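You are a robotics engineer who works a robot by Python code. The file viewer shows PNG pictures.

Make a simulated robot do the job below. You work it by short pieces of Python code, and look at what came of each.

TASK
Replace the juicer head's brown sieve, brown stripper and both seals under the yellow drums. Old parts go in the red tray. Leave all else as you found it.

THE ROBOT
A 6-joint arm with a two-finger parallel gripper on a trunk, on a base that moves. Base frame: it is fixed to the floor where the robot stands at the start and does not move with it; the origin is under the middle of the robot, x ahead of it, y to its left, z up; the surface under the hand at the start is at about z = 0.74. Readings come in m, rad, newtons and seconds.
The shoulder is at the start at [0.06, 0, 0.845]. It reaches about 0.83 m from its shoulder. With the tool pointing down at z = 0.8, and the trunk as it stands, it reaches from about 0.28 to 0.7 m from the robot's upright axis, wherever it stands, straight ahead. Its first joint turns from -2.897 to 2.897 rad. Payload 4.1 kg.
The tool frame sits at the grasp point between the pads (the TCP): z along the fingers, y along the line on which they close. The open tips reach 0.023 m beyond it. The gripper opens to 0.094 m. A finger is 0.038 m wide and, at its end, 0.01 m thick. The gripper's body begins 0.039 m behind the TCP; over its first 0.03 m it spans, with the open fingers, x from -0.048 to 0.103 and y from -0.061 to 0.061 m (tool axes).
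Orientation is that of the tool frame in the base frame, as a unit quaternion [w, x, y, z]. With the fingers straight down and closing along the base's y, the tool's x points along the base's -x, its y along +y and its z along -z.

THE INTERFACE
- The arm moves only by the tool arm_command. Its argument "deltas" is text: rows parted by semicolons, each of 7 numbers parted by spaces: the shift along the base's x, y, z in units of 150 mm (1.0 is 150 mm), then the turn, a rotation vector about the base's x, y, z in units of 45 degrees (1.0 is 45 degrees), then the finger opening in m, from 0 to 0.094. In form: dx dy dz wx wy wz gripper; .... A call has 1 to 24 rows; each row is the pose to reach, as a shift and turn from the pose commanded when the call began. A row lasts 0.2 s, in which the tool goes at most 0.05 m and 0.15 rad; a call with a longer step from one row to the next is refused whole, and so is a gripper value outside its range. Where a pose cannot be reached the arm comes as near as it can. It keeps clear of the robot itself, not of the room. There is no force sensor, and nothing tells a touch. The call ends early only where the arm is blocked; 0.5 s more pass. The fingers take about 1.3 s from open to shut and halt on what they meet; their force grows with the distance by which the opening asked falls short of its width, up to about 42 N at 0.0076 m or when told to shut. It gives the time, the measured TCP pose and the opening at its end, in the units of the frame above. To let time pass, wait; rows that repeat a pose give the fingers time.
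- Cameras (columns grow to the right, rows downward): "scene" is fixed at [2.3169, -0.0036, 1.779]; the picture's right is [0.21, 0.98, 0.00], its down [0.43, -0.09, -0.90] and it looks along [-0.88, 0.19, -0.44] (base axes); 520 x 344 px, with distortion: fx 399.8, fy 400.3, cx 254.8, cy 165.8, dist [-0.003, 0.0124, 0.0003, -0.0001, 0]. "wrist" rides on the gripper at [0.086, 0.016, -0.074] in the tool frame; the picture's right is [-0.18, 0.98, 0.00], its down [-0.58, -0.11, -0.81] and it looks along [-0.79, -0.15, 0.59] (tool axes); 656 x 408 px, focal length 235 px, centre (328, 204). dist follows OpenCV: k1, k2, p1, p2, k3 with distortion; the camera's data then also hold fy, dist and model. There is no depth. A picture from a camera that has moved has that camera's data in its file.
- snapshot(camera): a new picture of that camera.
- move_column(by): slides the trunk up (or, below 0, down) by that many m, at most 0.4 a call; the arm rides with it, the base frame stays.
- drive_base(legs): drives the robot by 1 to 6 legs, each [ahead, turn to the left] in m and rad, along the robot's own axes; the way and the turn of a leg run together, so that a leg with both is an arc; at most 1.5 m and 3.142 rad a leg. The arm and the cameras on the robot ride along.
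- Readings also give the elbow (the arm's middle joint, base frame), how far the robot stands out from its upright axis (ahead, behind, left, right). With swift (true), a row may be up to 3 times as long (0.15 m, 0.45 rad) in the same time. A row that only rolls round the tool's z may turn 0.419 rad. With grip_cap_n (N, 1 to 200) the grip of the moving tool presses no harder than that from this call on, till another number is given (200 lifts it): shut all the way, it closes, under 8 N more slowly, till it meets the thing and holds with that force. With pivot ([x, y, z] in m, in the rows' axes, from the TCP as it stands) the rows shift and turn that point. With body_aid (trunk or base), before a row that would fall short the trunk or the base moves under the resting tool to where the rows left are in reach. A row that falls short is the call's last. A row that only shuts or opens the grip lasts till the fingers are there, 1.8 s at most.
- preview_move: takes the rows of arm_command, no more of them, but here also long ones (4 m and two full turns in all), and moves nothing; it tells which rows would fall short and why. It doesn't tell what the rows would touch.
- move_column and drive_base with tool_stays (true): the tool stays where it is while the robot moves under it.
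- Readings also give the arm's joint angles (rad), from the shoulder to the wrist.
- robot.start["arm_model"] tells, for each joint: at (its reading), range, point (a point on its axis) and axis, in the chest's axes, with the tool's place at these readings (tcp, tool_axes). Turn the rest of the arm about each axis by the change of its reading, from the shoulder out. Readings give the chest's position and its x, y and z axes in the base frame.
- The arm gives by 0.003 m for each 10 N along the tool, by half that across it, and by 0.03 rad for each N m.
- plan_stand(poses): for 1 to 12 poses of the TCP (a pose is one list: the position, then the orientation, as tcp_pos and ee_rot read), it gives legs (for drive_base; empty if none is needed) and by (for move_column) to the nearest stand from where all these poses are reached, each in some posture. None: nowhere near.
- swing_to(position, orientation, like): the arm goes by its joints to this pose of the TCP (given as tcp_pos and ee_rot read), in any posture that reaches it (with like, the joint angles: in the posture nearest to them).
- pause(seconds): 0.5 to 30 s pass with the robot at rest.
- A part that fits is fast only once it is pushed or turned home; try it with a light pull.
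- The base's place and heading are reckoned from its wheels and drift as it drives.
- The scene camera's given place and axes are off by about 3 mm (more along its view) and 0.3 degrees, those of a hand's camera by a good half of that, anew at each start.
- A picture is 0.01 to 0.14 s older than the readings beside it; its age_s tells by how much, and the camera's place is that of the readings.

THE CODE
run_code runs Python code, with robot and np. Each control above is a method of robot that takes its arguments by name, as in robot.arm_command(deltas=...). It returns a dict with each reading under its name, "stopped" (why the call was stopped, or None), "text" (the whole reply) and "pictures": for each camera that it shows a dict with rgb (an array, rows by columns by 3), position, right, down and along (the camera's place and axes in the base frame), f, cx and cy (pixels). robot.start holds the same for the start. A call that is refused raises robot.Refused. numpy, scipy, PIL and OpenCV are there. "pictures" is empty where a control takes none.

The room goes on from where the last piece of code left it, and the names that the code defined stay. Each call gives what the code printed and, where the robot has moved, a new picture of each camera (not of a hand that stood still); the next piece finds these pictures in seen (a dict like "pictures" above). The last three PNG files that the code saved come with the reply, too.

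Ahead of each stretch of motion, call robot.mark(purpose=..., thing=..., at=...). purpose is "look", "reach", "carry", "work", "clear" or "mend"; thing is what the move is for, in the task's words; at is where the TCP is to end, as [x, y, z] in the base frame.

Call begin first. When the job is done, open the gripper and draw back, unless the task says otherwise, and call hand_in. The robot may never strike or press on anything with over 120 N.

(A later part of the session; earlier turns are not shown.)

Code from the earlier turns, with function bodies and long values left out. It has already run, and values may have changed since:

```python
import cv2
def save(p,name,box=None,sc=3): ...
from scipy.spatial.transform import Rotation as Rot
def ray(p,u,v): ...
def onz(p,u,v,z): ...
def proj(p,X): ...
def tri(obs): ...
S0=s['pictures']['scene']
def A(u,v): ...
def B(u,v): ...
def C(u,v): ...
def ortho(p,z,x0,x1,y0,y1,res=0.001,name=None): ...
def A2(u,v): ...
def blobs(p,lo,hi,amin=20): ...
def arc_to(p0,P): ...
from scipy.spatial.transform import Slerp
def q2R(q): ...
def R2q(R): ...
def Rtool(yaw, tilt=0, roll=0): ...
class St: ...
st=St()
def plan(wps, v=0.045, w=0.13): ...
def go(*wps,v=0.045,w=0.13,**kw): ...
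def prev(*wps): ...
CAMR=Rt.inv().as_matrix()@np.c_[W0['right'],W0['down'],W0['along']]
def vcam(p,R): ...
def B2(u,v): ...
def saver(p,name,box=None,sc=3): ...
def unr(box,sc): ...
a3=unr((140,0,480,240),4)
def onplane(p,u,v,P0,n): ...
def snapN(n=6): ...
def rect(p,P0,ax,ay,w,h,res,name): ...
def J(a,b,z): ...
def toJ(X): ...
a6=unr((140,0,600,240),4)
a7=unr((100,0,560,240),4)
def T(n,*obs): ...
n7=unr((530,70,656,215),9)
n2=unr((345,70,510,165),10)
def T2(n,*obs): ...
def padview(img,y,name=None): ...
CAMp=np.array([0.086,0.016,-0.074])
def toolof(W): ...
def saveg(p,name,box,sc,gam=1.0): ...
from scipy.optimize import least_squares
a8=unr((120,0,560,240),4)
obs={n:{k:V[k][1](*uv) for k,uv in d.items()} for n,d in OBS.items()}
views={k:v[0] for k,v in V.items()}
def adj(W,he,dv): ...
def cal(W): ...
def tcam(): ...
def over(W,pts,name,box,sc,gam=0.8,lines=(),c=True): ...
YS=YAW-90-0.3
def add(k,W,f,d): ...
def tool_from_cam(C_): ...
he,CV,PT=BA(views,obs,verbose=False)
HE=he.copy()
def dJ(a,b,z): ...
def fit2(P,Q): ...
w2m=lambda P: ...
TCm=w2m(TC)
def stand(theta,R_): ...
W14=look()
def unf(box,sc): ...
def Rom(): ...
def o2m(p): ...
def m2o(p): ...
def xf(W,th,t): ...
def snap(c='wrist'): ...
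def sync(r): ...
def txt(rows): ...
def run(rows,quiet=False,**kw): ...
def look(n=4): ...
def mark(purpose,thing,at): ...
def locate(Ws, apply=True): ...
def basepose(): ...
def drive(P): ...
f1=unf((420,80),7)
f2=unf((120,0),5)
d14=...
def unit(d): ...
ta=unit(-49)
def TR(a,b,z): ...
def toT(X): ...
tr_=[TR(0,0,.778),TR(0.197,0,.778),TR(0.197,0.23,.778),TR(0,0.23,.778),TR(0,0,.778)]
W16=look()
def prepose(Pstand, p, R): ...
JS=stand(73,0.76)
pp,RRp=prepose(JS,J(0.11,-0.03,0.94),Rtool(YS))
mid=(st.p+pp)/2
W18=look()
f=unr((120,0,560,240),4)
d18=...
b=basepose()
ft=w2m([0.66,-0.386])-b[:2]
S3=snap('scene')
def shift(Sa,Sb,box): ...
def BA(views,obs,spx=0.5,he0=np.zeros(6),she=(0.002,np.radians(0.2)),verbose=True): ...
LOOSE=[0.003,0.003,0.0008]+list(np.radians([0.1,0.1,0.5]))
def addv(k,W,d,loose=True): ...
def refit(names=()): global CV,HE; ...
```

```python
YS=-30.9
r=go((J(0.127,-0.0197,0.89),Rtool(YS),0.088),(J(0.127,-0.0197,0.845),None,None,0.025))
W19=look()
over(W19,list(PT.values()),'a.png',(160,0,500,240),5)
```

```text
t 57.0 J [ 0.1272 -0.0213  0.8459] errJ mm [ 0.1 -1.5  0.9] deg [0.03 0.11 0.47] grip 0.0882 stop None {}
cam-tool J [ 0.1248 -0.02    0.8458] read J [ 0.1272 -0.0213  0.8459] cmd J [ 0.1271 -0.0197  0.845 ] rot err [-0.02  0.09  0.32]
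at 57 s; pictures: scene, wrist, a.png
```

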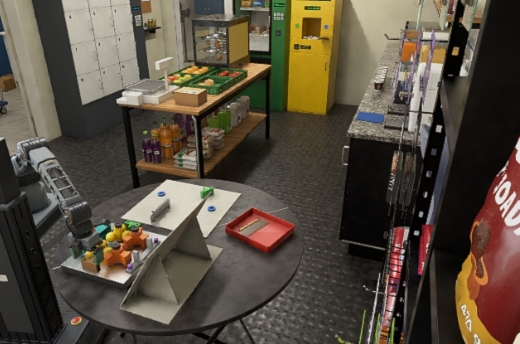

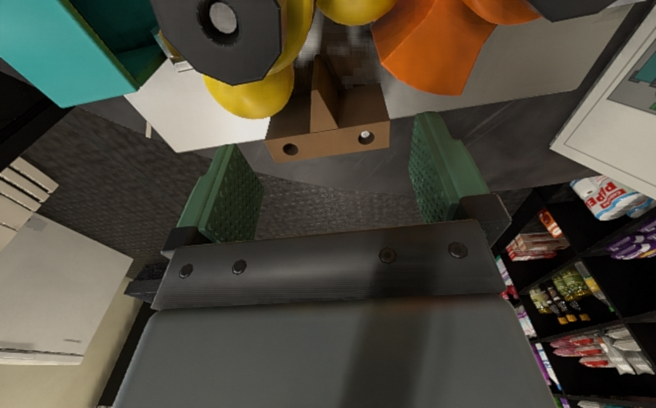

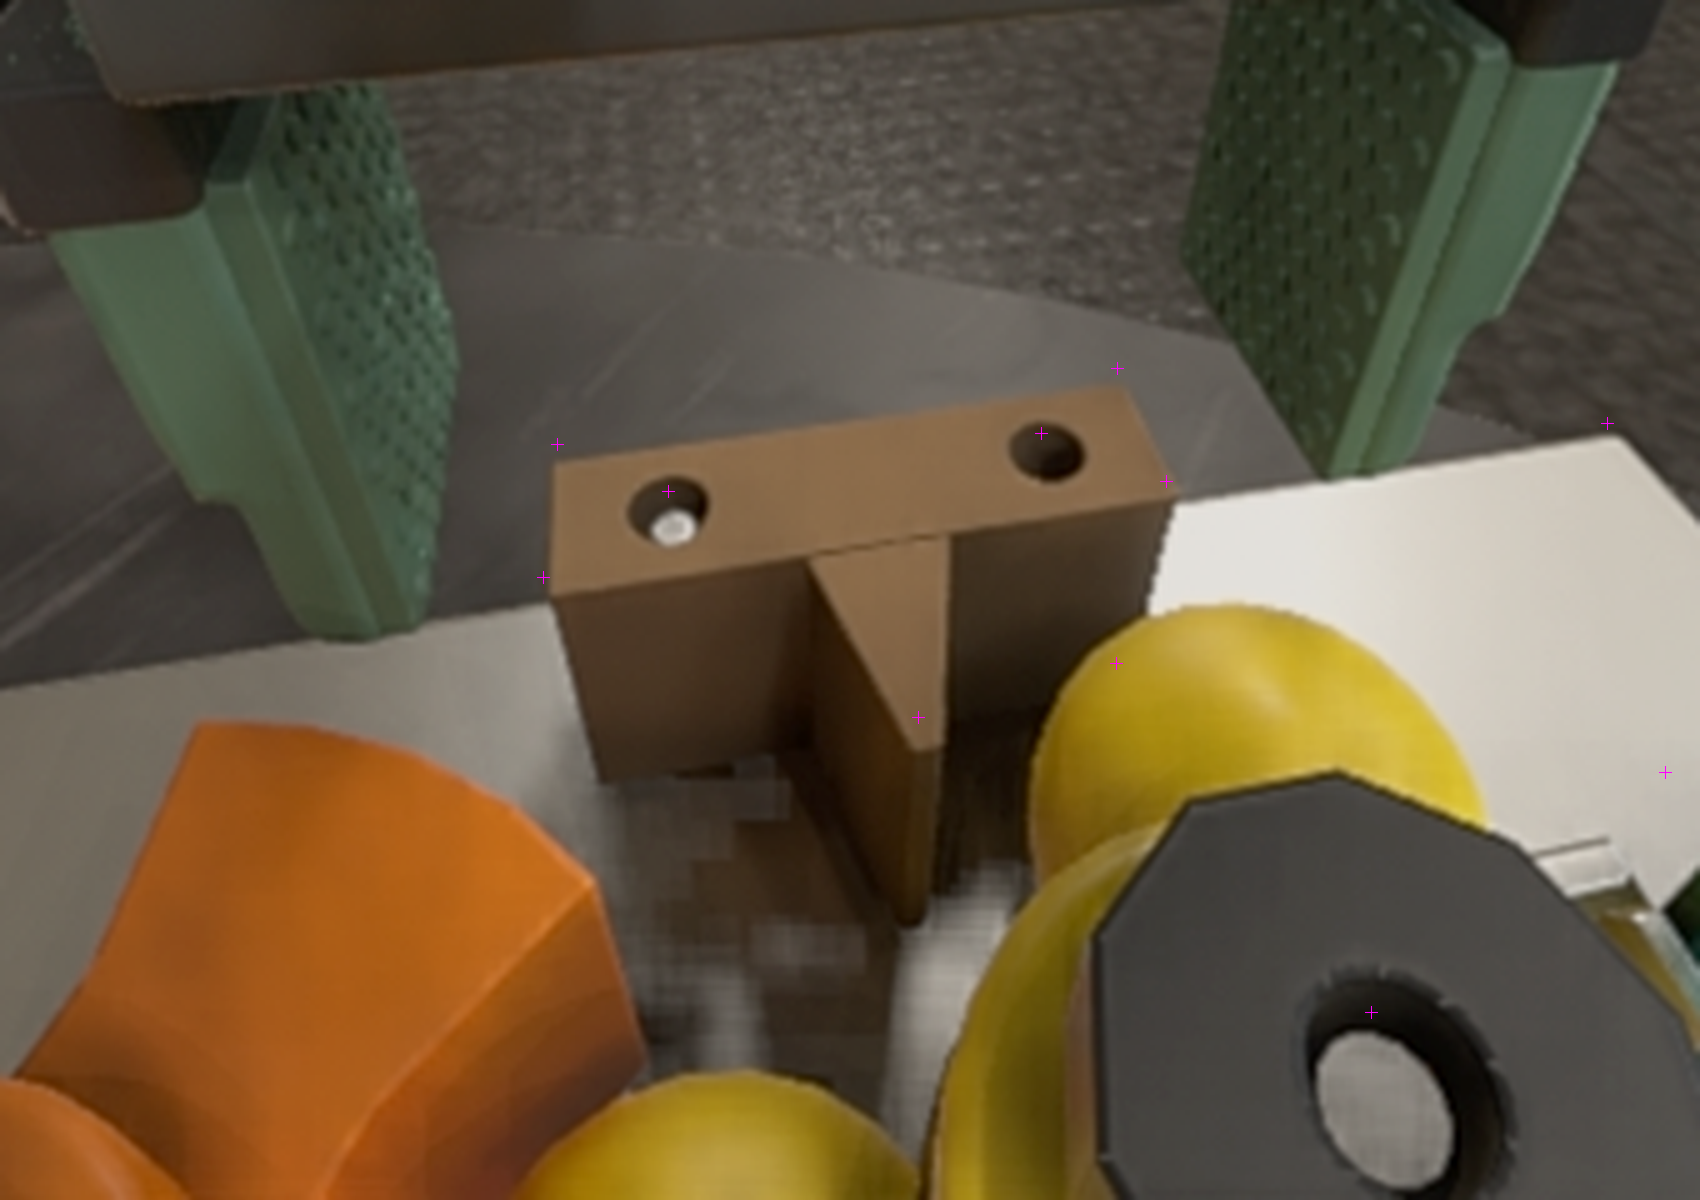

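```python
f=unr((160,0,500,240),5)
d19=dict(bfar=f(668,510),bnear=f(1047,452),bFO=f(555,464),bNO=f(1127,385),bNI=f(1179,497),bFI=f(552,597),bW=f(930,748),nutYR=f(1408,1085),plFR=f(1618,434))
addv('19',W19,d19)
r=go((J(0.127,-0.0195,0.8235),Rtool(YS-0.3),None,0.012),(None,None,0.0))
W20=look(); G_strip=dict(cmd=st.p.copy(),R=st.R)
mark('work','brown stripper',dJ(0,0,0.06))
r=go((dJ(0,0,0.018),None,None,0.006))
W21=look()
over(W20,list(PT.values()),'a.png',(160,0,500,240),3.5)
over(W21,list(PT.values()),'b.png',(160,0,500,240),3.5)
```

```text
t 59.1 J [ 0.1273 -0.0208  0.8214] errJ mm [ 0.2 -1.2 -2.1] deg [0.03 0.11 0.18] grip 0.0693 stop None {}
cam-tool J [ 0.1273 -0.0184  0.8216] read J [ 0.1273 -0.0208  0.8214] cmd J [ 0.1271 -0.0195  0.8235] rot err [0.07 0.2  0.14]
t 60.1 J [ 0.1281 -0.0198  0.8421] errJ mm [ 1.1 -0.3  0.6] deg [0.03 0.11 0.18] grip 0.0693 stop None {}
cam-tool J [ 0.1271 -0.0195  0.8435] read J [ 0.1281 -0.0198  0.8421] cmd J [ 0.1271 -0.0195  0.8415] rot err [-0.05  0.09  0.12]
at 60 s; pictures: scene, wrist, a.png, b.png
```

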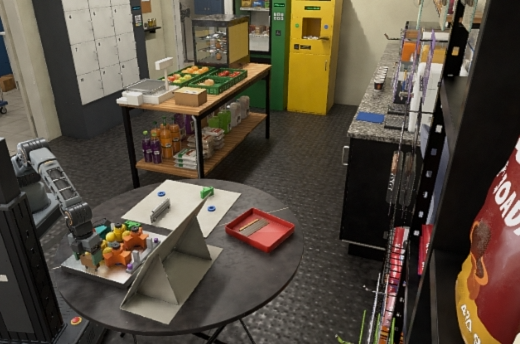

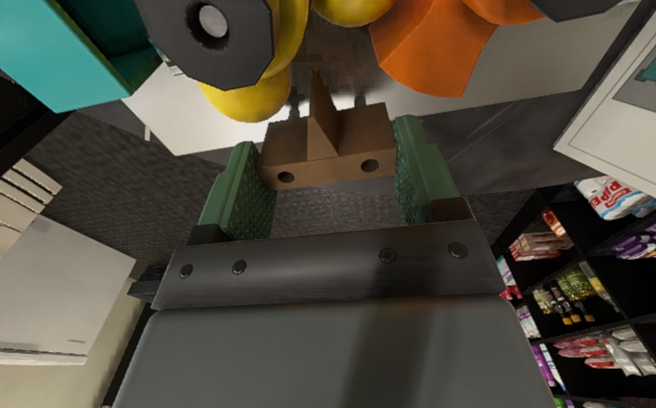

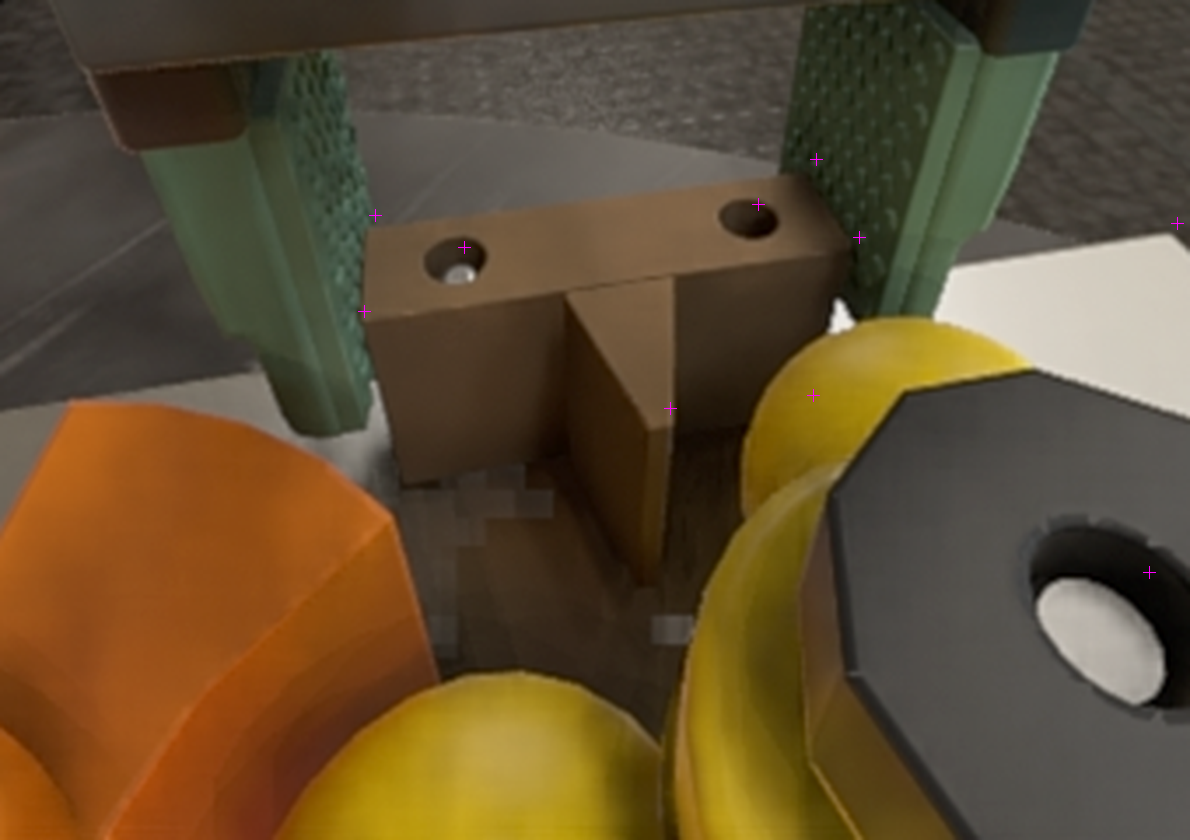

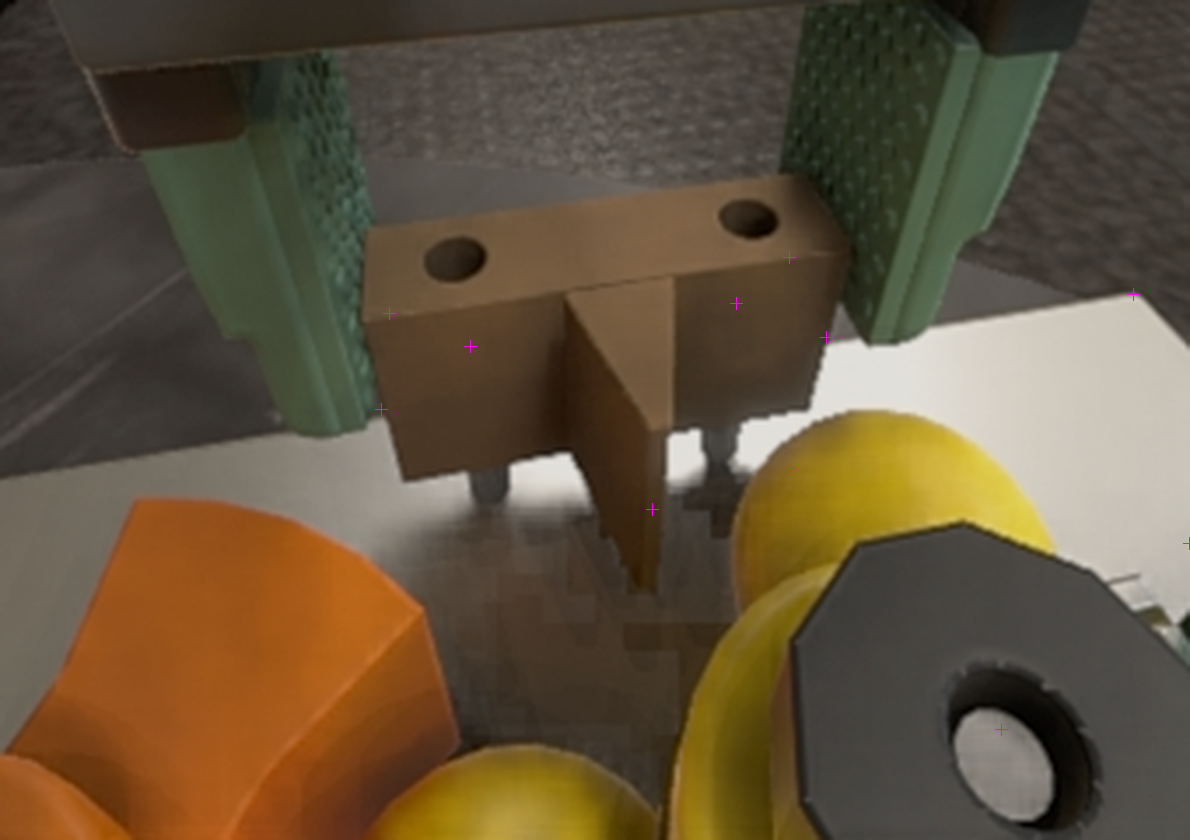

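```python
mark('carry','brown stripper',TR(0.05,0.13,0.81))
r=go((dJ(0,0,0.03),None,None,0.015))
W22=look()
r=go((dJ(0,0,0.07),None,None))
W23=look(1)
F0=w2m([0.66,-0.386]); FEET=[TCm+Rot.from_rotvec([0,0,k*np.pi/2]).apply(np.r_[F0-TCm,0])[:2] for k in range(4)]
def along(b,L,a):
    c=L*(np.sin(a/2)/(a/2) if abs(a)>1e-6 else 1); return np.array([b[0]+c*np.cos(b[2]+a/2),b[1]+c*np.sin(b[2]+a/2),b[2]+a])
def clear(b,L,a):
    m=9
    for t in np.linspace(0,1,40):
        q=along(b,L*t,a*t)
        for F in FEET:
            d=np.abs(Rot.from_rotvec([0,0,-q[2]]).apply(np.r_[F-q[:2],0])[:2])-[0.256,0.268]
            m=min(m,np.linalg.norm(np.maximum(d,0))+min(d.max(),0))
    return round(m,3)
def polar(b): d=TCm-b[:2]; th=np.arctan2(d[1],d[0]); return np.degrees(th),np.linalg.norm(d),np.degrees((b[2]-th-np.pi/2+np.pi)%(2*np.pi)-np.pi)
def bestleg(b,theta,R_):
    def res(x):
        th,rr,hd=polar(along(b,*x)); return [(th-theta)/1.0,(rr-R_)/0.01,hd/4]
    x=least_squares(res,arc_to(b,stand(theta,R_))).x; return [float(x[0]),float(x[1])]
def drive_leg(leg):
    print('leg',np.round(leg,3),'clear',clear(basepose(),*leg))
    r=robot.drive_base(legs=[leg]); sync(r); W=snap(); st.p=(st.p+toolof(W)[0])/2
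    print('t',r['time'],'stopped',r['stopped'],'polar',np.round(polar(basepose()),3),'grip',r['gripper_width']); 
    if r['stopped']: raise RuntimeError(r['text'])
def drive2(theta,R_,frac=0.6):
    L,a=bestleg(basepose(),theta,R_); drive_leg([L*frac,a*frac]); drive_leg(bestleg(basepose(),theta,R_))
leg=bestleg(basepose(),-27,0.785); print(leg,clear(basepose(),*leg),polar(along(basepose(),*leg)))
over(W22,list(PT.values()),'a.png',(160,0,500,240),3.5)
```

```text
t 61.0 J [ 0.1272 -0.0188  0.8693] errJ mm [ 0.2  0.7 -2.2] deg [0.03 0.11 0.18] grip 0.0693 stop None {}
cam-tool J [ 0.1257 -0.018   0.8714] read J [ 0.1272 -0.0188  0.8693] cmd J [ 0.1271 -0.0195  0.8715] rot err [-0.12  0.17  0.14]
t 61.8 J [ 0.1298 -0.0197  0.9404] errJ mm [ 2.7 -0.2 -1.1] deg [0.07 0.22 0.18] grip 0.0693 stop None {}
cam-tool J [ 0.1283 -0.0183  0.9406] read J [ 0.1298 -0.0197  0.9404] cmd J [ 0.1271 -0.0195  0.9415] rot err [-0.05  0.23  0.14]
[1.3173870544533801, -1.7211139769646235] 0.031 (np.float64(-27.011799275812905), np.float64(0.7839253270334657), np.float64(2.8380952710034113))
at 62 s; pictures: scene, wrist, a.png
```

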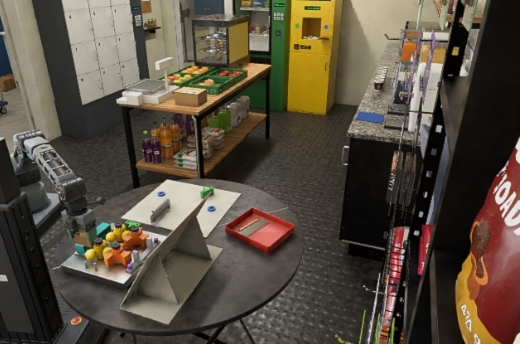

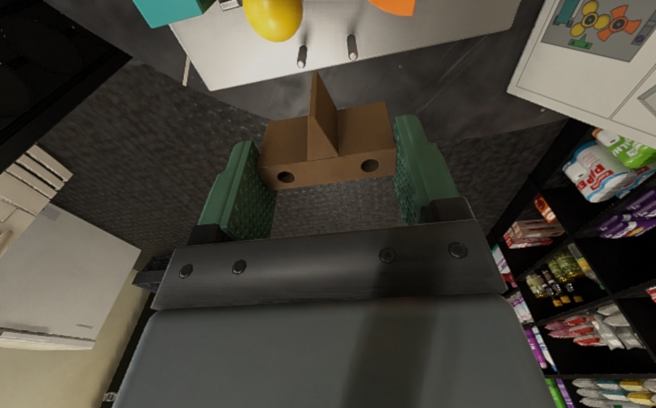

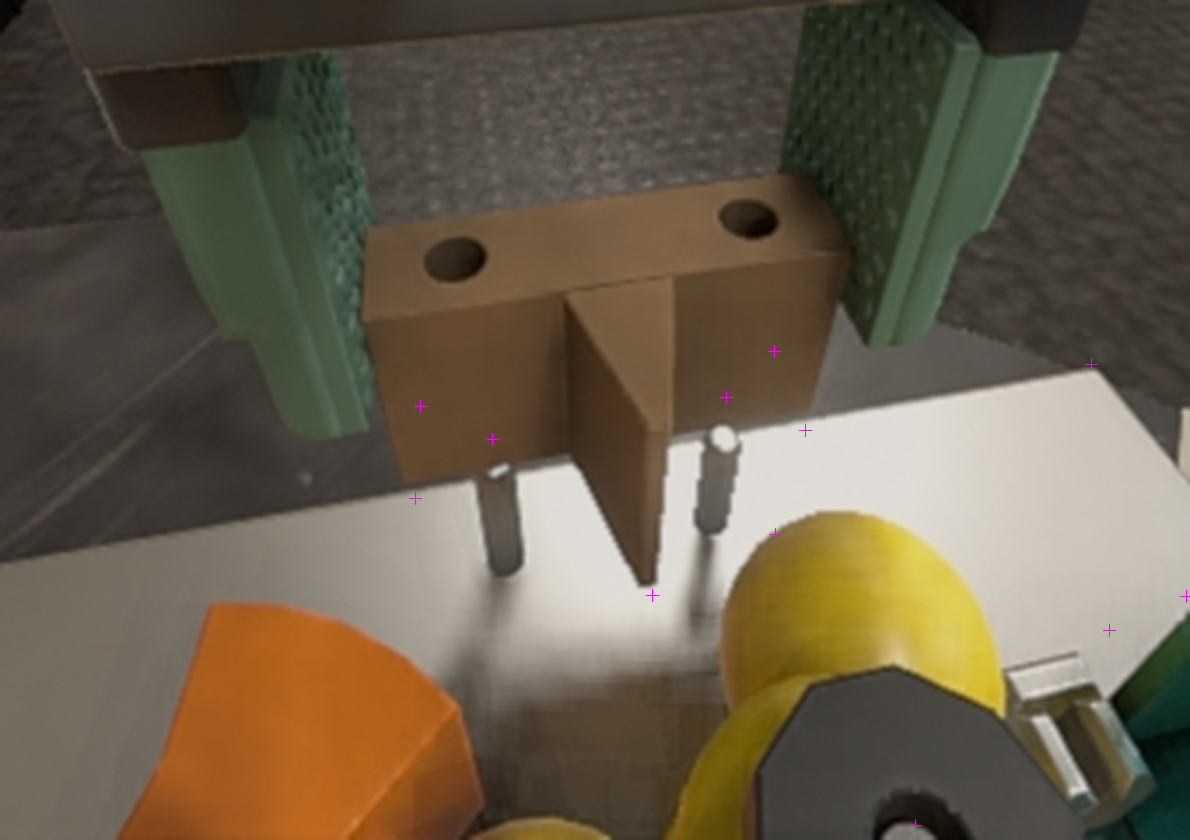

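```python
drive2(-28,0.78)
W24=look()
over(W24,list(PT.values()),'a.png',(0,0,656,260),2.7)
```

```text
leg [ 0.796 -1.047] clear 0.03
t 66.1 stopped None polar [11.761  0.753  2.173] grip 0.0693
leg [ 0.531 -0.686] clear 0.078
t 69.4 stopped None polar [-28.428   0.775   2.141] grip 0.0693
cam-tool J [-0.5276 -0.108   0.9402] read J [-0.53   -0.1093  0.9391] cmd J [-0.5288 -0.1087  0.9396] rot err [-0.01  0.05  0.05]
at 69 s; pictures: scene, wrist, a.png
```

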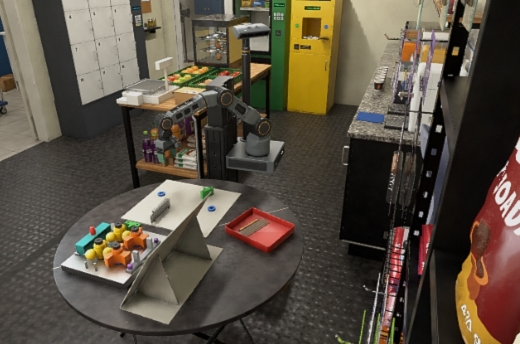

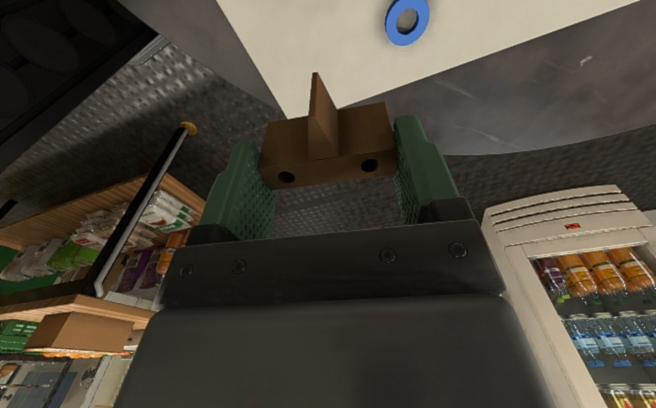

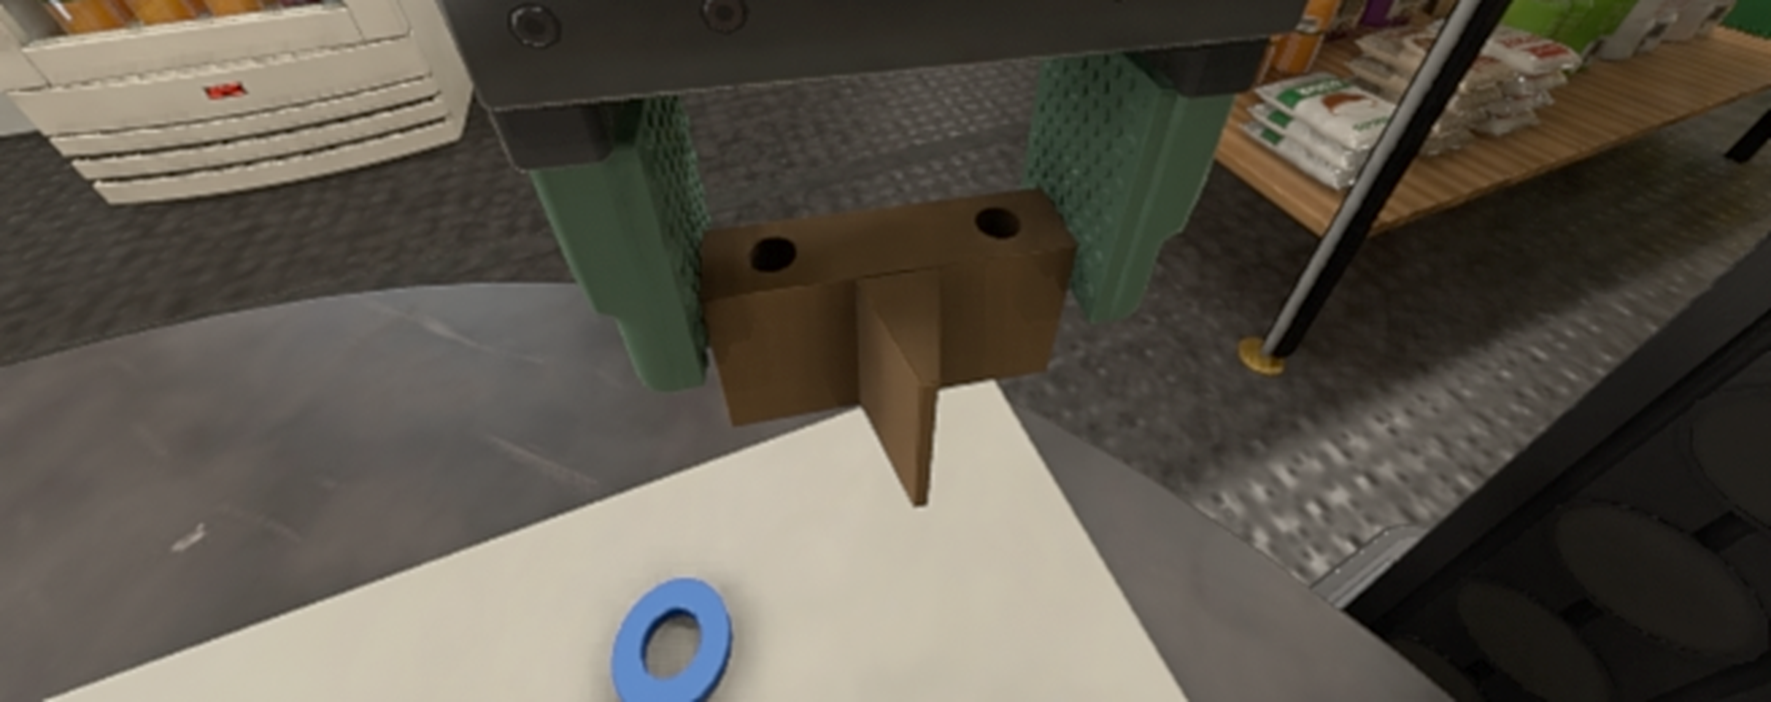

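```python
PT['seal1']=onz(CV['14'],*f2(705,656),0.752); PT['matA']=onz(CV['14'],*f2(182,709),0.746); PT['matD']=onz(CV['14'],*f2(1410,917),0.746)
f=unr((0,0,656,260),2.7)
locate([(W24,dict(seal1=f(671,648),matA=f(993,380)))])
print(polar(basepose()))
print('old sieve',[toT(onz(cal(W16),*f(*uv),0.751)) for uv in [(878,290),(945,243),(1060,680),(1075,577)]])
Rd=Rtool(-30,17,0); tipB=np.array([0.031,0,0.052])
pd=TR(0.035,0.135,0.7495)-Rd.apply(tipB); print(pd,toT(pd))
prev((pd+[0,0,0.07],Rd),(pd,Rd))
```

```text
turn deg 3.33 shift at tool mm [-15.3  26.    0.2] res [ 0.2 -0.1 -0.4  0.4  0.2]
(np.float64(-27.644558082398934), np.float64(0.8163660267984828), np.float64(4.682941523718978))
old sieve [array([0.175, 0.089, 0.751]), array([0.1725, 0.0475, 0.751 ]), array([0.0169, 0.0617, 0.751 ]), array([0.0358, 0.0468, 0.751 ])]
[0.8534 0.4279 0.8083] [0.0487 0.1397 0.8083]
would fall short: row 1, 2 (row 1: the arm is stretched; short by 0.044 m and 0.122 rad; no clear posture reaches the last pose from here; it does with the tool turned by [0.105, -0.506, 0.105] rad about the base axes; with body_aid the robot looks for a place from which the rows are in reach)
at 69 s; pictures: scene, wrist
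```

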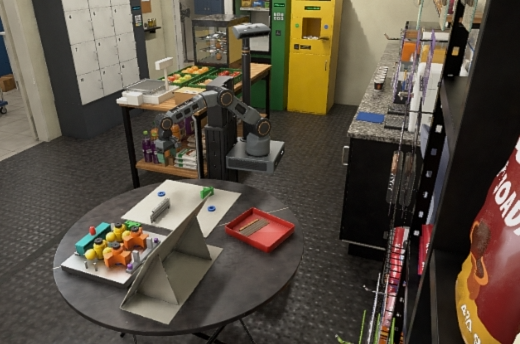

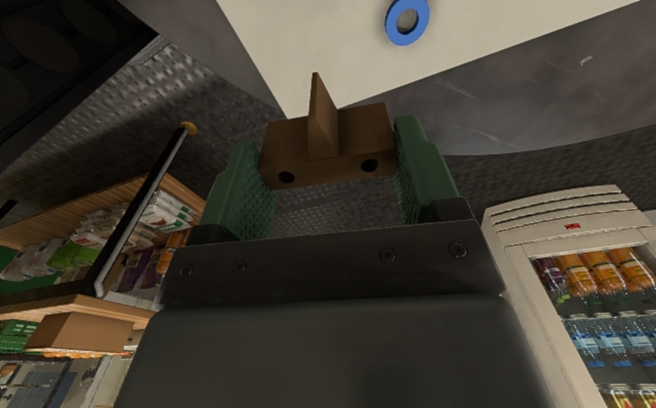

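```python
print('counter foot',w2m(onz(S0,349,252,0.0)),w2m(onz(S0,385,259,0.0)),'top',w2m(onz(S0,347,133,0.92)))
leg=bestleg(basepose(),-39,0.795); q=along(basepose(),*leg); print(leg,q,polar(q),clear(basepose(),*leg))
for cx,cy in[(0.256,0.268),(0.256,-0.268)]: print(q[:2]+Rot.from_rotvec([0,0,q[2]]).apply([cx,cy,0])[:2])
```

```text
counter foot [ 0.1926  1.1468 -0.    ] [ 0.3076  1.3607 -0.    ] top [0.2366 1.0159 0.92  ]
[0.16245437811601132, -0.3638263785542144] [0.2014 0.5578 0.8062] (np.float64(-39.00324187966394), np.float64(0.8161943790583791), np.float64(-4.804090645701501)) 0.118
[0.1852 0.9281]
[0.572 0.557]
at 69 s; pictures: none, as the robot has not moved
```

```python
drive_leg([0.145,-0.27])
for tl in (0,6,12):
    Rd=Rtool(-45,tl,0); pd=TR(0.035,0.14,0.7495)-Rd.apply(tipB); print(tl,pd,toT(pd)); prev((pd+[0,0,0.06],Rd),(pd,Rd))
```

```text
leg [ 0.145 -0.27 ] clear 0.118
t 70.9 stopped None polar [-37.282   0.822  -1.322] grip 0.0693
0 [0.8665 0.4165 0.8015] [0.0659 0.1422 0.8015]
would fall short: row 1, 2 (row 1: the arm is stretched; short by 0.03 m and 0.087 rad; no clear posture reaches the last pose from here; it does with the tool turned by [-0.017, -0.524, 0.0] rad about the base axes; with body_aid the robot looks for a place from which the rows are in reach)
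6 [0.8626 0.4205 0.8045] [0.0603 0.1418 0.8045]
every row is in reach
12 [0.8584 0.4246 0.8068] [0.0545 0.1414 0.8068]
every row is in reach
at 71 s; pictures: scene, wrist
```

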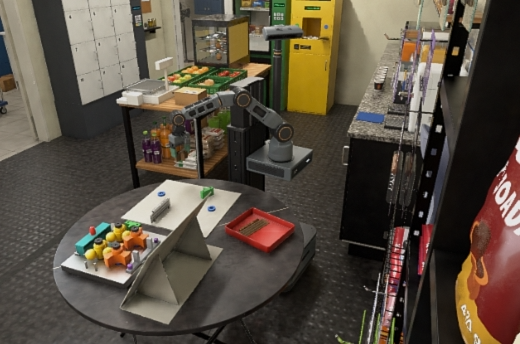

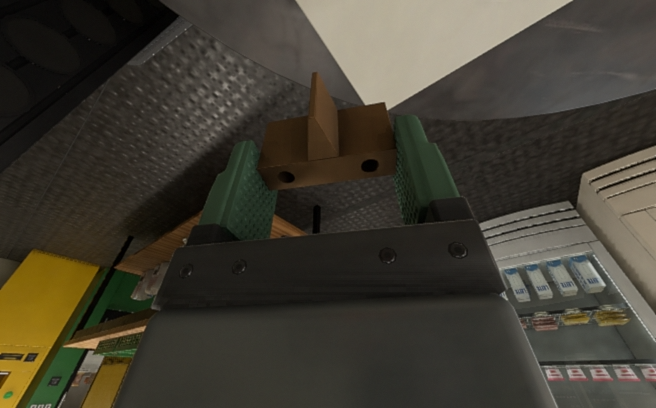

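```python
Rd=Rtool(-45,10,0); pd=TR(0.033,0.14,0.7495)-Rd.apply(tipB)
r=go((pd+[0,0,0.075],Rd,None),v=0.048)
W25=look()
bt=[st.p+Rd.apply(x)-[0,0,0.075] for x in ([0.031,0,0.052],[0.009,0.035,0.052],[-0.008,0.035,0.052],[-0.008,-0.035,0.052],[0.009,-0.035,0.052],[0.031,0,0.052])]
over(W25,[TR(0.175,0.089,.751),TR(0.0169,0.0617,.751)],'a.png',(0,0,656,260),2.7,lines=[tr_,bt])
```

```text
t 74.1 J [-0.3841  0.5212  0.8817] errJ mm [1.5 1.2 0.6] deg [-0.21  0.21 -0.23] grip 0.0693 stop None {}
cam-tool J [-0.3841  0.5222  0.8814] read J [-0.3841  0.5212  0.8817] cmd J [-0.3855  0.52    0.8811] rot err [-0.12  0.24 -0.08]
at 74 s; pictures: scene, wrist, a.png
```

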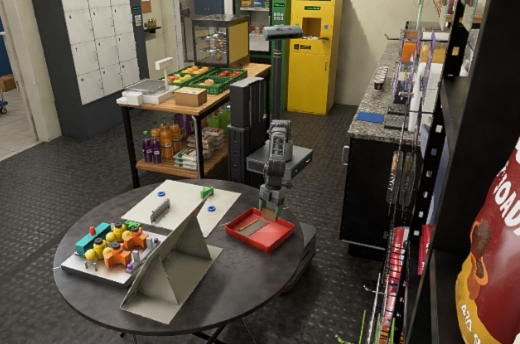

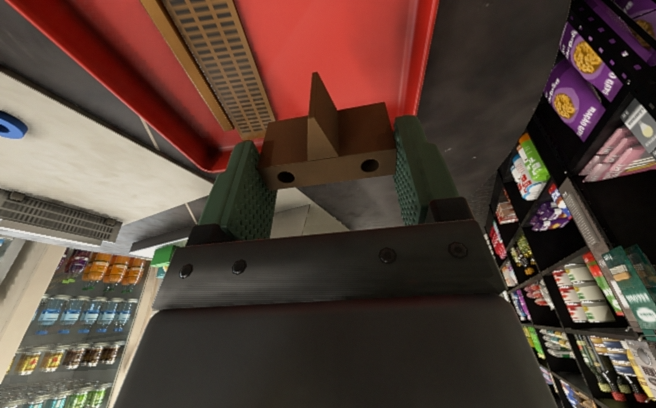

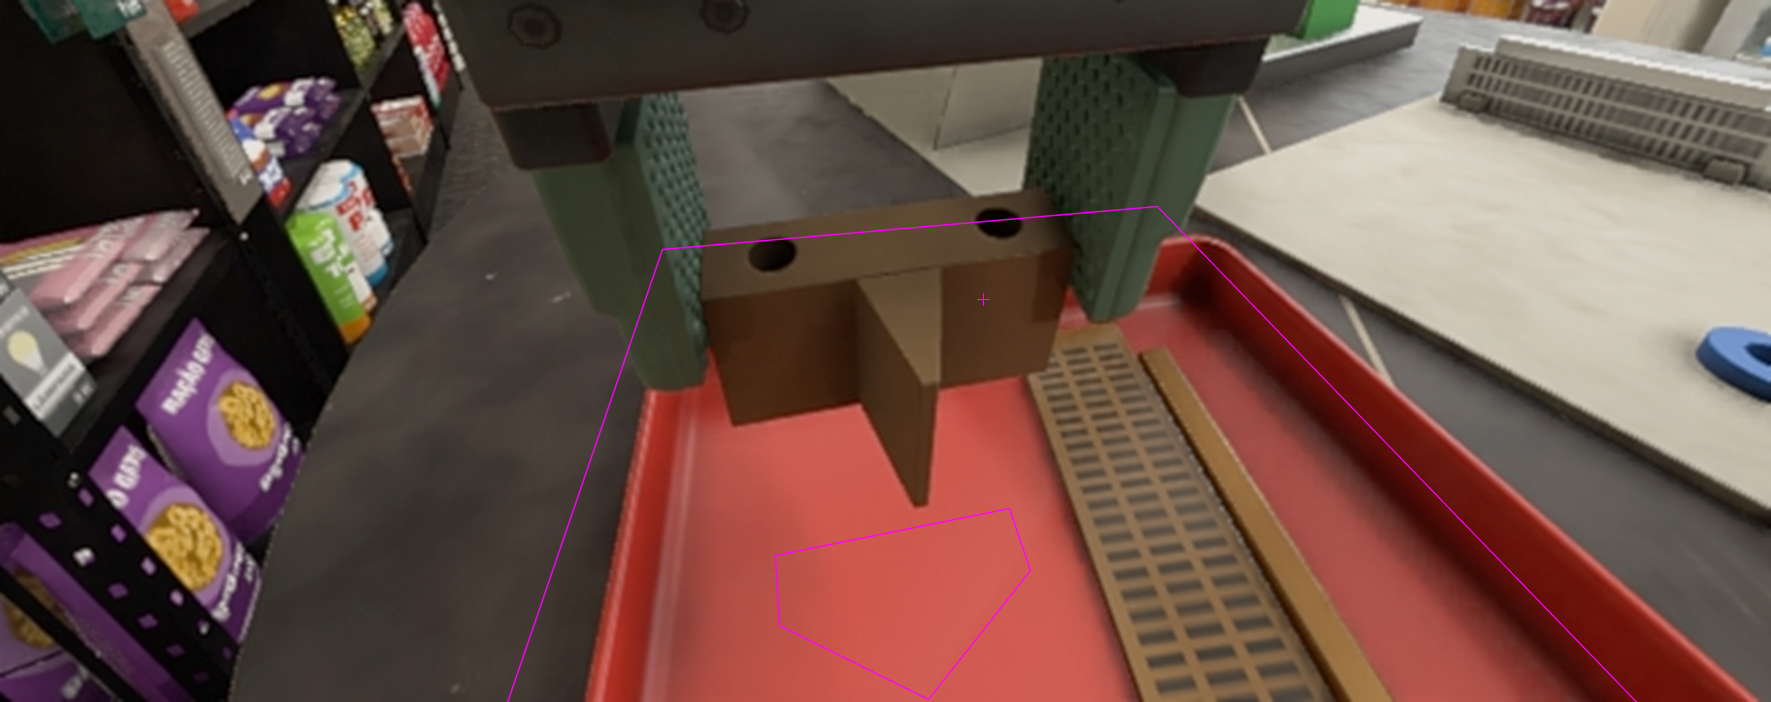

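```python
PT['osA']=onz(cal(W16),*f(945,243),0.752); PT['osB']=onz(cal(W16),*f(878,290),0.750); PT['seal2']=onz(CV['7'],*n7(384,178),0.752); print(PT['seal2'],onz(cal(W16),45,284,0.752))
PT['plFL']=onz(CV['14'],*f1(205,805),0.770)
locate([(W25,dict(nsR=f(1462,48),nsBR=f(1500,38),osA=f(1118,323),seal2=f(1762,358),plFL=f(1421,19)))])
print(polar(basepose()),toT(st.p))
over(W25,[PT['osA'],PT['osB']],'a.png',(0,0,656,260),2.7,lines=[tr_])
```

```text
[0.6471 0.183  0.752 ] [0.6497 0.1796 0.752 ]
turn deg -1.32 shift at tool mm [20.8  4.9  1.7] res [ 1.1  1.6  1.4  0.5  0.   7.4 -0.6 -1.4 -1.2  0.2  1.7]
(np.float64(-39.43820118271285), np.float64(0.8161953579605413), np.float64(-0.6047439837073857)) [0.0644 0.1604 0.8811]
at 74 s; pictures: a.png
```

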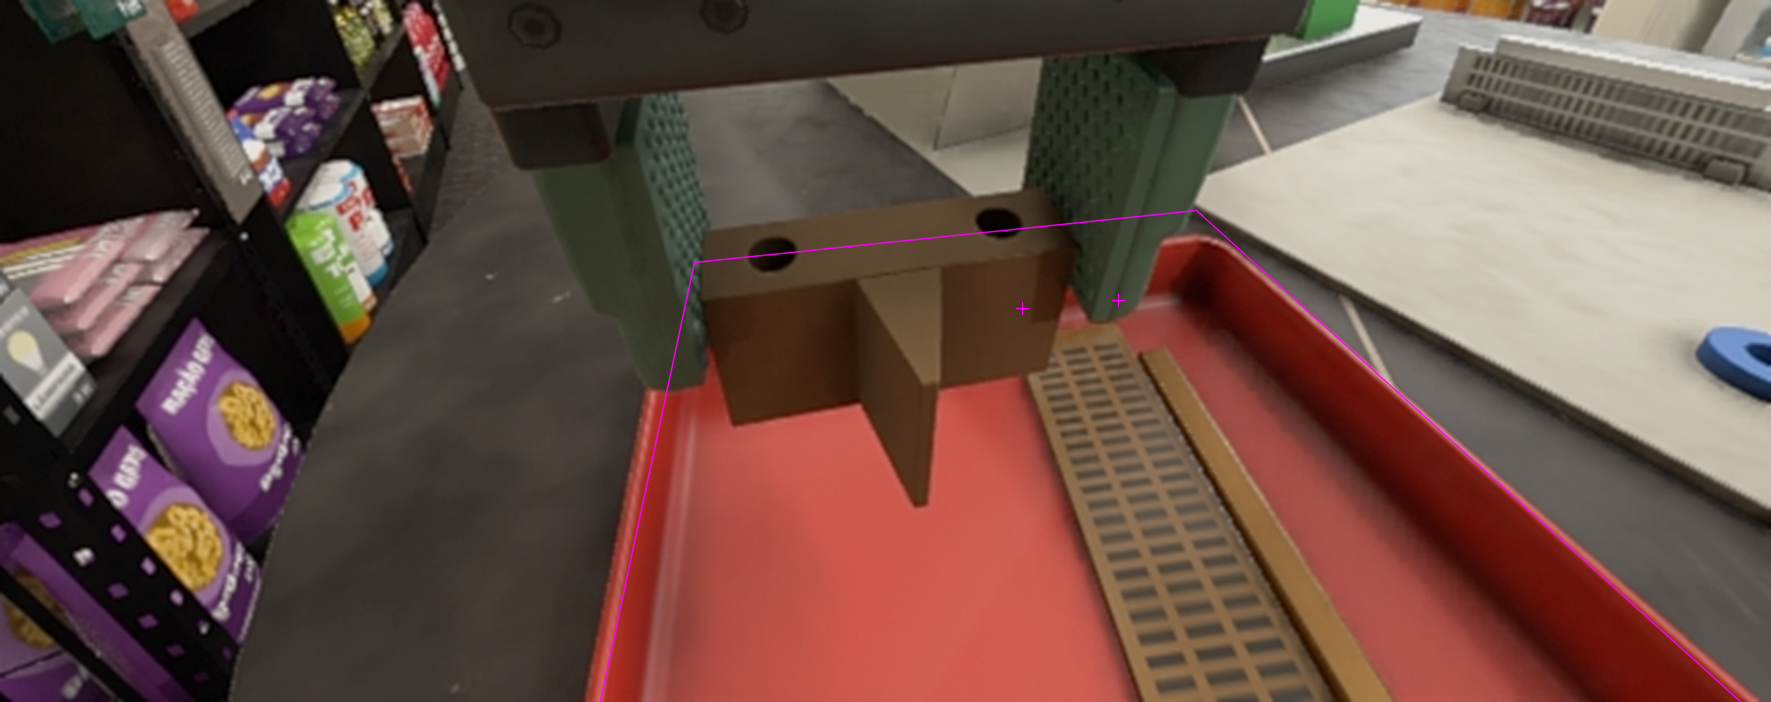

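```python
pd=st.p-[0,0,0.0755]-0.008*ta
r=go((pd+[0,0,0.015],None,None,0.03),(pd,None,None,0.01))
mark('clear','brown stripper',pd+[0,0,0.1])
r=go((None,None,0.086))
W26=look()
r=go((pd+[0,0,0.03]-0.004*ta,None,None,0.02),(pd+[0,0,0.1]-0.02*ta,None,None))
W27=look()
over(W26,[PT['osA'],PT['osB']],'a.png',(0,0,656,260),2.,lines=[tr_])
over(W27,[PT['osA'],PT['osB']],'b.png',(0,0,656,260),2.7,lines=[tr_])
```

```text
t 75.5 J [-0.3773  0.5364  0.8043] errJ mm [ 0.3 -0.9 -1.3] deg [-0.1   0.17 -0.22] grip 0.0693 stop None {}
t 76.2 J [-0.3771  0.5364  0.8042] errJ mm [ 0.5 -1.  -1.4] deg [-0.1   0.17 -0.22] grip 0.0864 stop None {}
cam-tool J [-0.3772  0.5367  0.8055] read J [-0.3771  0.5364  0.8042] cmd J [-0.3776  0.5373  0.8056] rot err [-0.02  0.17 -0.37]
t 77.5 J [-0.3946  0.5445  0.9086] errJ mm [2.  0.8 3. ] deg [-0.1   0.17 -0.22] grip 0.0864 stop None {}
cam-tool J [-0.397   0.5436  0.9078] read J [-0.3946  0.5445  0.9086] cmd J [-0.3966  0.5437  0.9056] rot err [-0.12  0.1  -0.24]
at 77 s; pictures: scene, wrist, a.png, b.png
```

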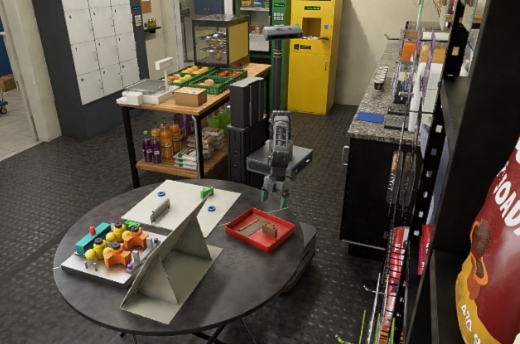

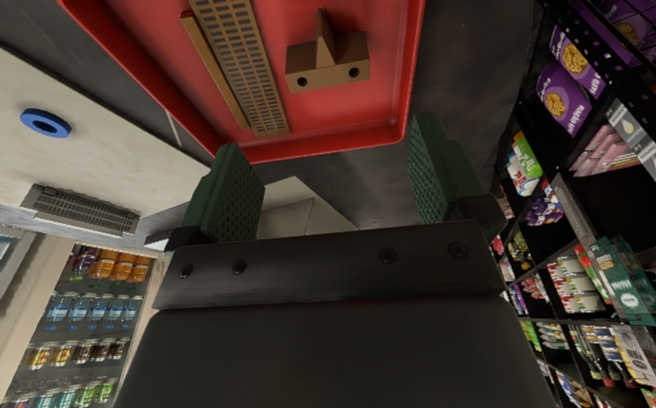

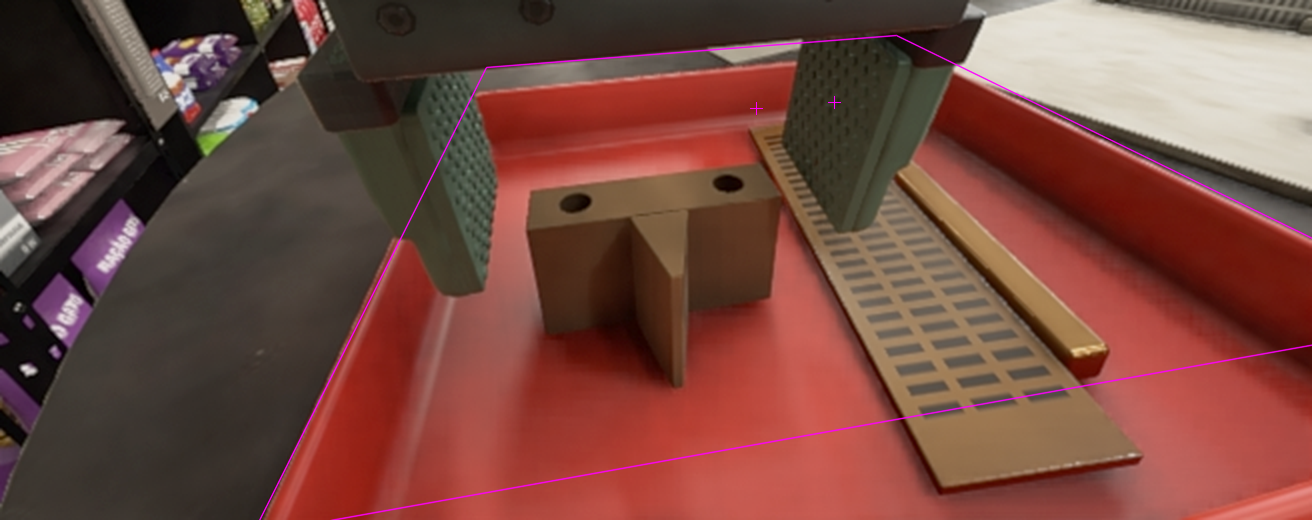

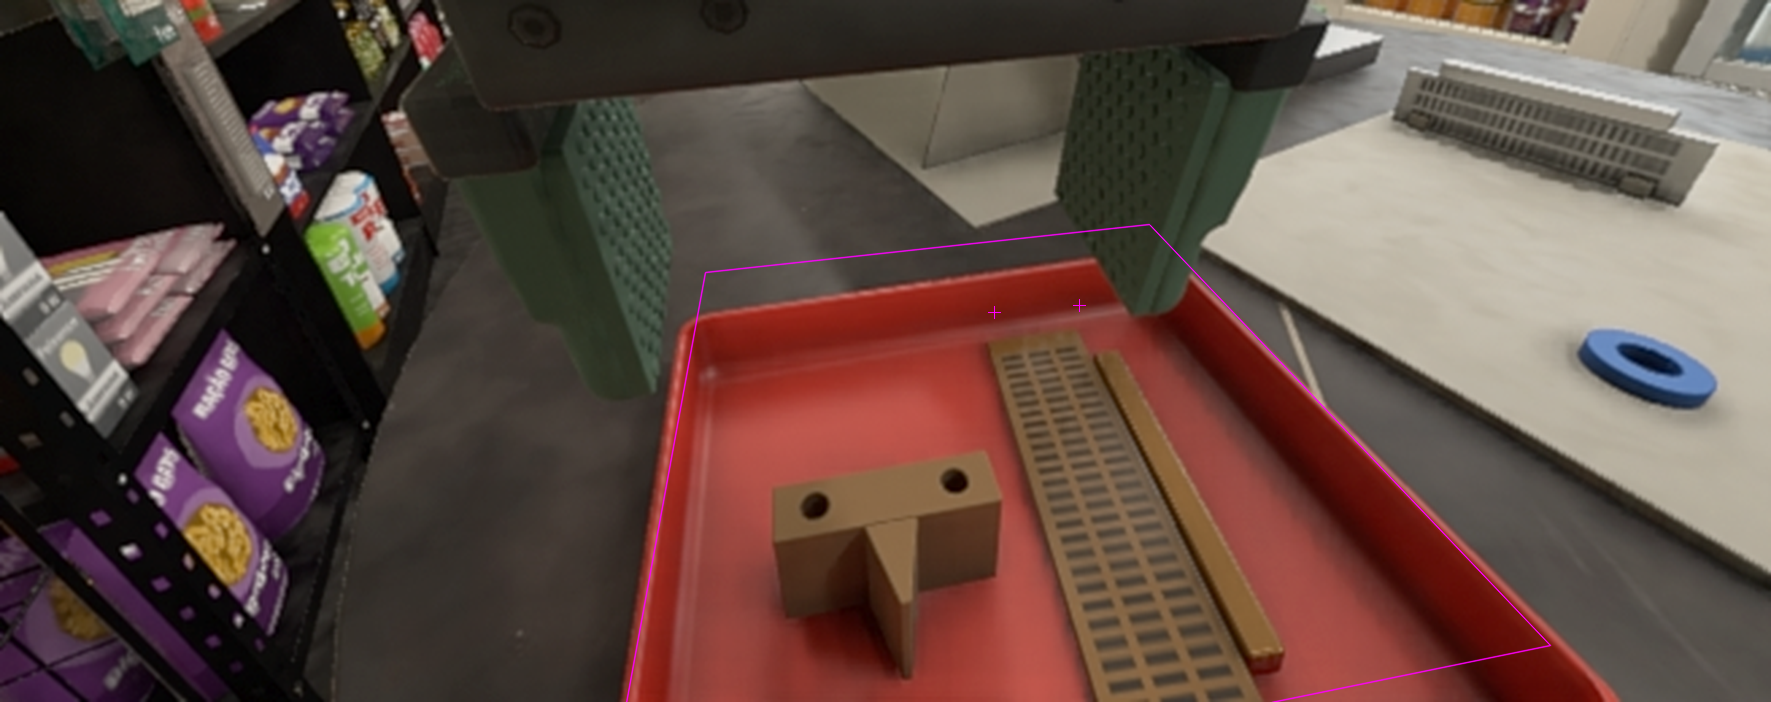

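```python
d27=dict(nsR=f(1409,69),nsL=f(1717,143),osB=f(989,342),seal2=f(1649,360),plFL=f(1381,38))
PT['seal2']=(PT['seal2']+onz(cal(W16),45,284,0.752))/2
locate([(W27,d27),(W26,dict(osB=unr((0,0,656,260),2.)(750,129)))])
print(polar(basepose()))
refit(['nutYR','nutYL','bfar','bnear'])
g=unr((160,0,500,240),5)
def poly(C_,g,uvs,c):
    for uv in uvs:
        X=onz(C_,*g(*uv),c[2])-c; print('  r %.4f ang %.1f'%(np.hypot(X[0],X[1]),np.degrees(np.arctan2(X[1],X[0]))%36))
poly(CV['19'],g,[(1190,800),(1336,770),(1520,843),(1100,935),(1103,1157)],PT['nutYR'])
print('hole r',[np.linalg.norm(onz(CV['19'],*g(*uv),PT['nutYR'][2])-PT['nutYR']).round(4) for uv in [(1305,1050),(1380,970),(1512,1130)]])
poly(CV['8'],a8,[(195,780),(297,868),(390,850),(467,775),(505,690),(478,590)][:0]+[(197,778),(257,830),(347,817),(445,752),(487,672),(470,588),(420,555)],PT['nutYL'])
```

```text
turn deg -1.12 shift at tool mm [  8.2 -18.7   0.2] res [ 1.   0.3  0.1 -1.1  0.4  0.9 -0.4 -5.6  0.5 -0.1 -0.7  1.7  0.2]
(np.float64(-39.58297475910151), np.float64(0.8043220953215571), np.float64(-1.576125725507982))
rms px 0.38 he [ 1.8  1.1 -0.2] [ 0.02 -0.07  0.1 ]
9 [-0.2  0.9  0.2] [ 0.02  0.01 -0.07]
18 [0.4 0.  0.2] [ 0.01 -0.03 -0.12]
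14 [-0.2 -0.8  0.2] [0.01 0.01 0.1 ]
19 [ 2.4 -1.3 -0. ] [ 0.02  0.01 -0.1 ]
[(('nutOL', '2'), [0.3, 1.6]), (('otip', '3'), [-1.3, 0.4]), (('bNI', '6'), [-1.3, 0.5]), (('railBR', '7'), [-1.5, 0.1]), (('railFR', '8'), [1.4, 0.4])]
nutYR [ 0.0538 -0.0313  0.8532]
nutYL [-0.0621 -0.0301  0.8527]
bfar [0.1259 0.0022 0.8128]
bnear [ 0.1254 -0.0417  0.8134]
  r 0.0150 ang 23.5
  r 0.0149 ang 24.9
  r 0.0149 ang 23.4
  r 0.0148 ang 23.4
  r 0.0150 ang 22.9
hole r [np.float64(0.0046), np.float64(0.0048), np.float64(0.0044)]
  r 0.0146 ang 20.8
  r 0.0147 ang 24.6
  r 0.0151 ang 21.7
  r 0.0161 ang 20.9
  r 0.0156 ang 15.0
  r 0.0143 ang 23.3
  r 0.0147 ang 23.4
at 77 s; pictures: none, as the robot has not moved
```

```python
YK=59.2
def prepose2(theta,R_,p,R):
    b=basepose(); leg=bestleg(b,theta,R_); q=along(b,*leg); Rz=Rot.from_rotvec([0,0,-leg[1]])
    return np.r_[b[:2],0]+Rz.apply(np.array(p)-np.r_[q[:2],0]), Rz*R
pp,RRp=prepose2(74,0.785,J(0.04,-0.05,0.95),Rtool(YK)); print(pp,RRp.as_euler('zyx',degrees=True))
mark('reach','black knob of the right yellow drum',J(0.054,-0.031,0.867))
r=go((pp,RRp,0.05),v=0.048)
W28=look()
drive2(74,0.785,0.62)
W29=look()
over(W28,[PT[k] for k in ('seal1','matA','matD','nsL','nsR','nsFL','nsBR','seal2')],'a.png',(0,0,656,260),2.7)
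over(W29,list(PT.values()),'b.png',(120,0,560,240),4)
```

```text
[0.448  0.0743 0.95  ] [-121.5853    0.      180.    ]
t 80.8 J [-0.5651  0.0108  0.9478] errJ mm [-1.5  0.4 -2.2] deg [ 0.21  0.14 -0.02] grip 0.0504 stop None {}
cam-tool J [-0.5659  0.0099  0.9475] read J [-0.5651  0.0108  0.9478] cmd J [-0.5636  0.0103  0.95  ] rot err [ 0.06  0.2  -0.06]
leg [-0.99   1.273] clear 0.113
t 86.1 stopped None polar [30.577  0.796  3.436] grip 0.0504
leg [-0.596  0.676] clear 0.086
t 89.5 stopped None polar [72.906  0.785  0.813] grip 0.0504
cam-tool J [ 0.0582 -0.055   0.9469] read J [ 0.0574 -0.0527  0.9462] cmd J [ 0.0578 -0.0538  0.9465] rot err [-0.   -0.02  0.03]
at 89 s; pictures: scene, wrist, a.png, b.png
```

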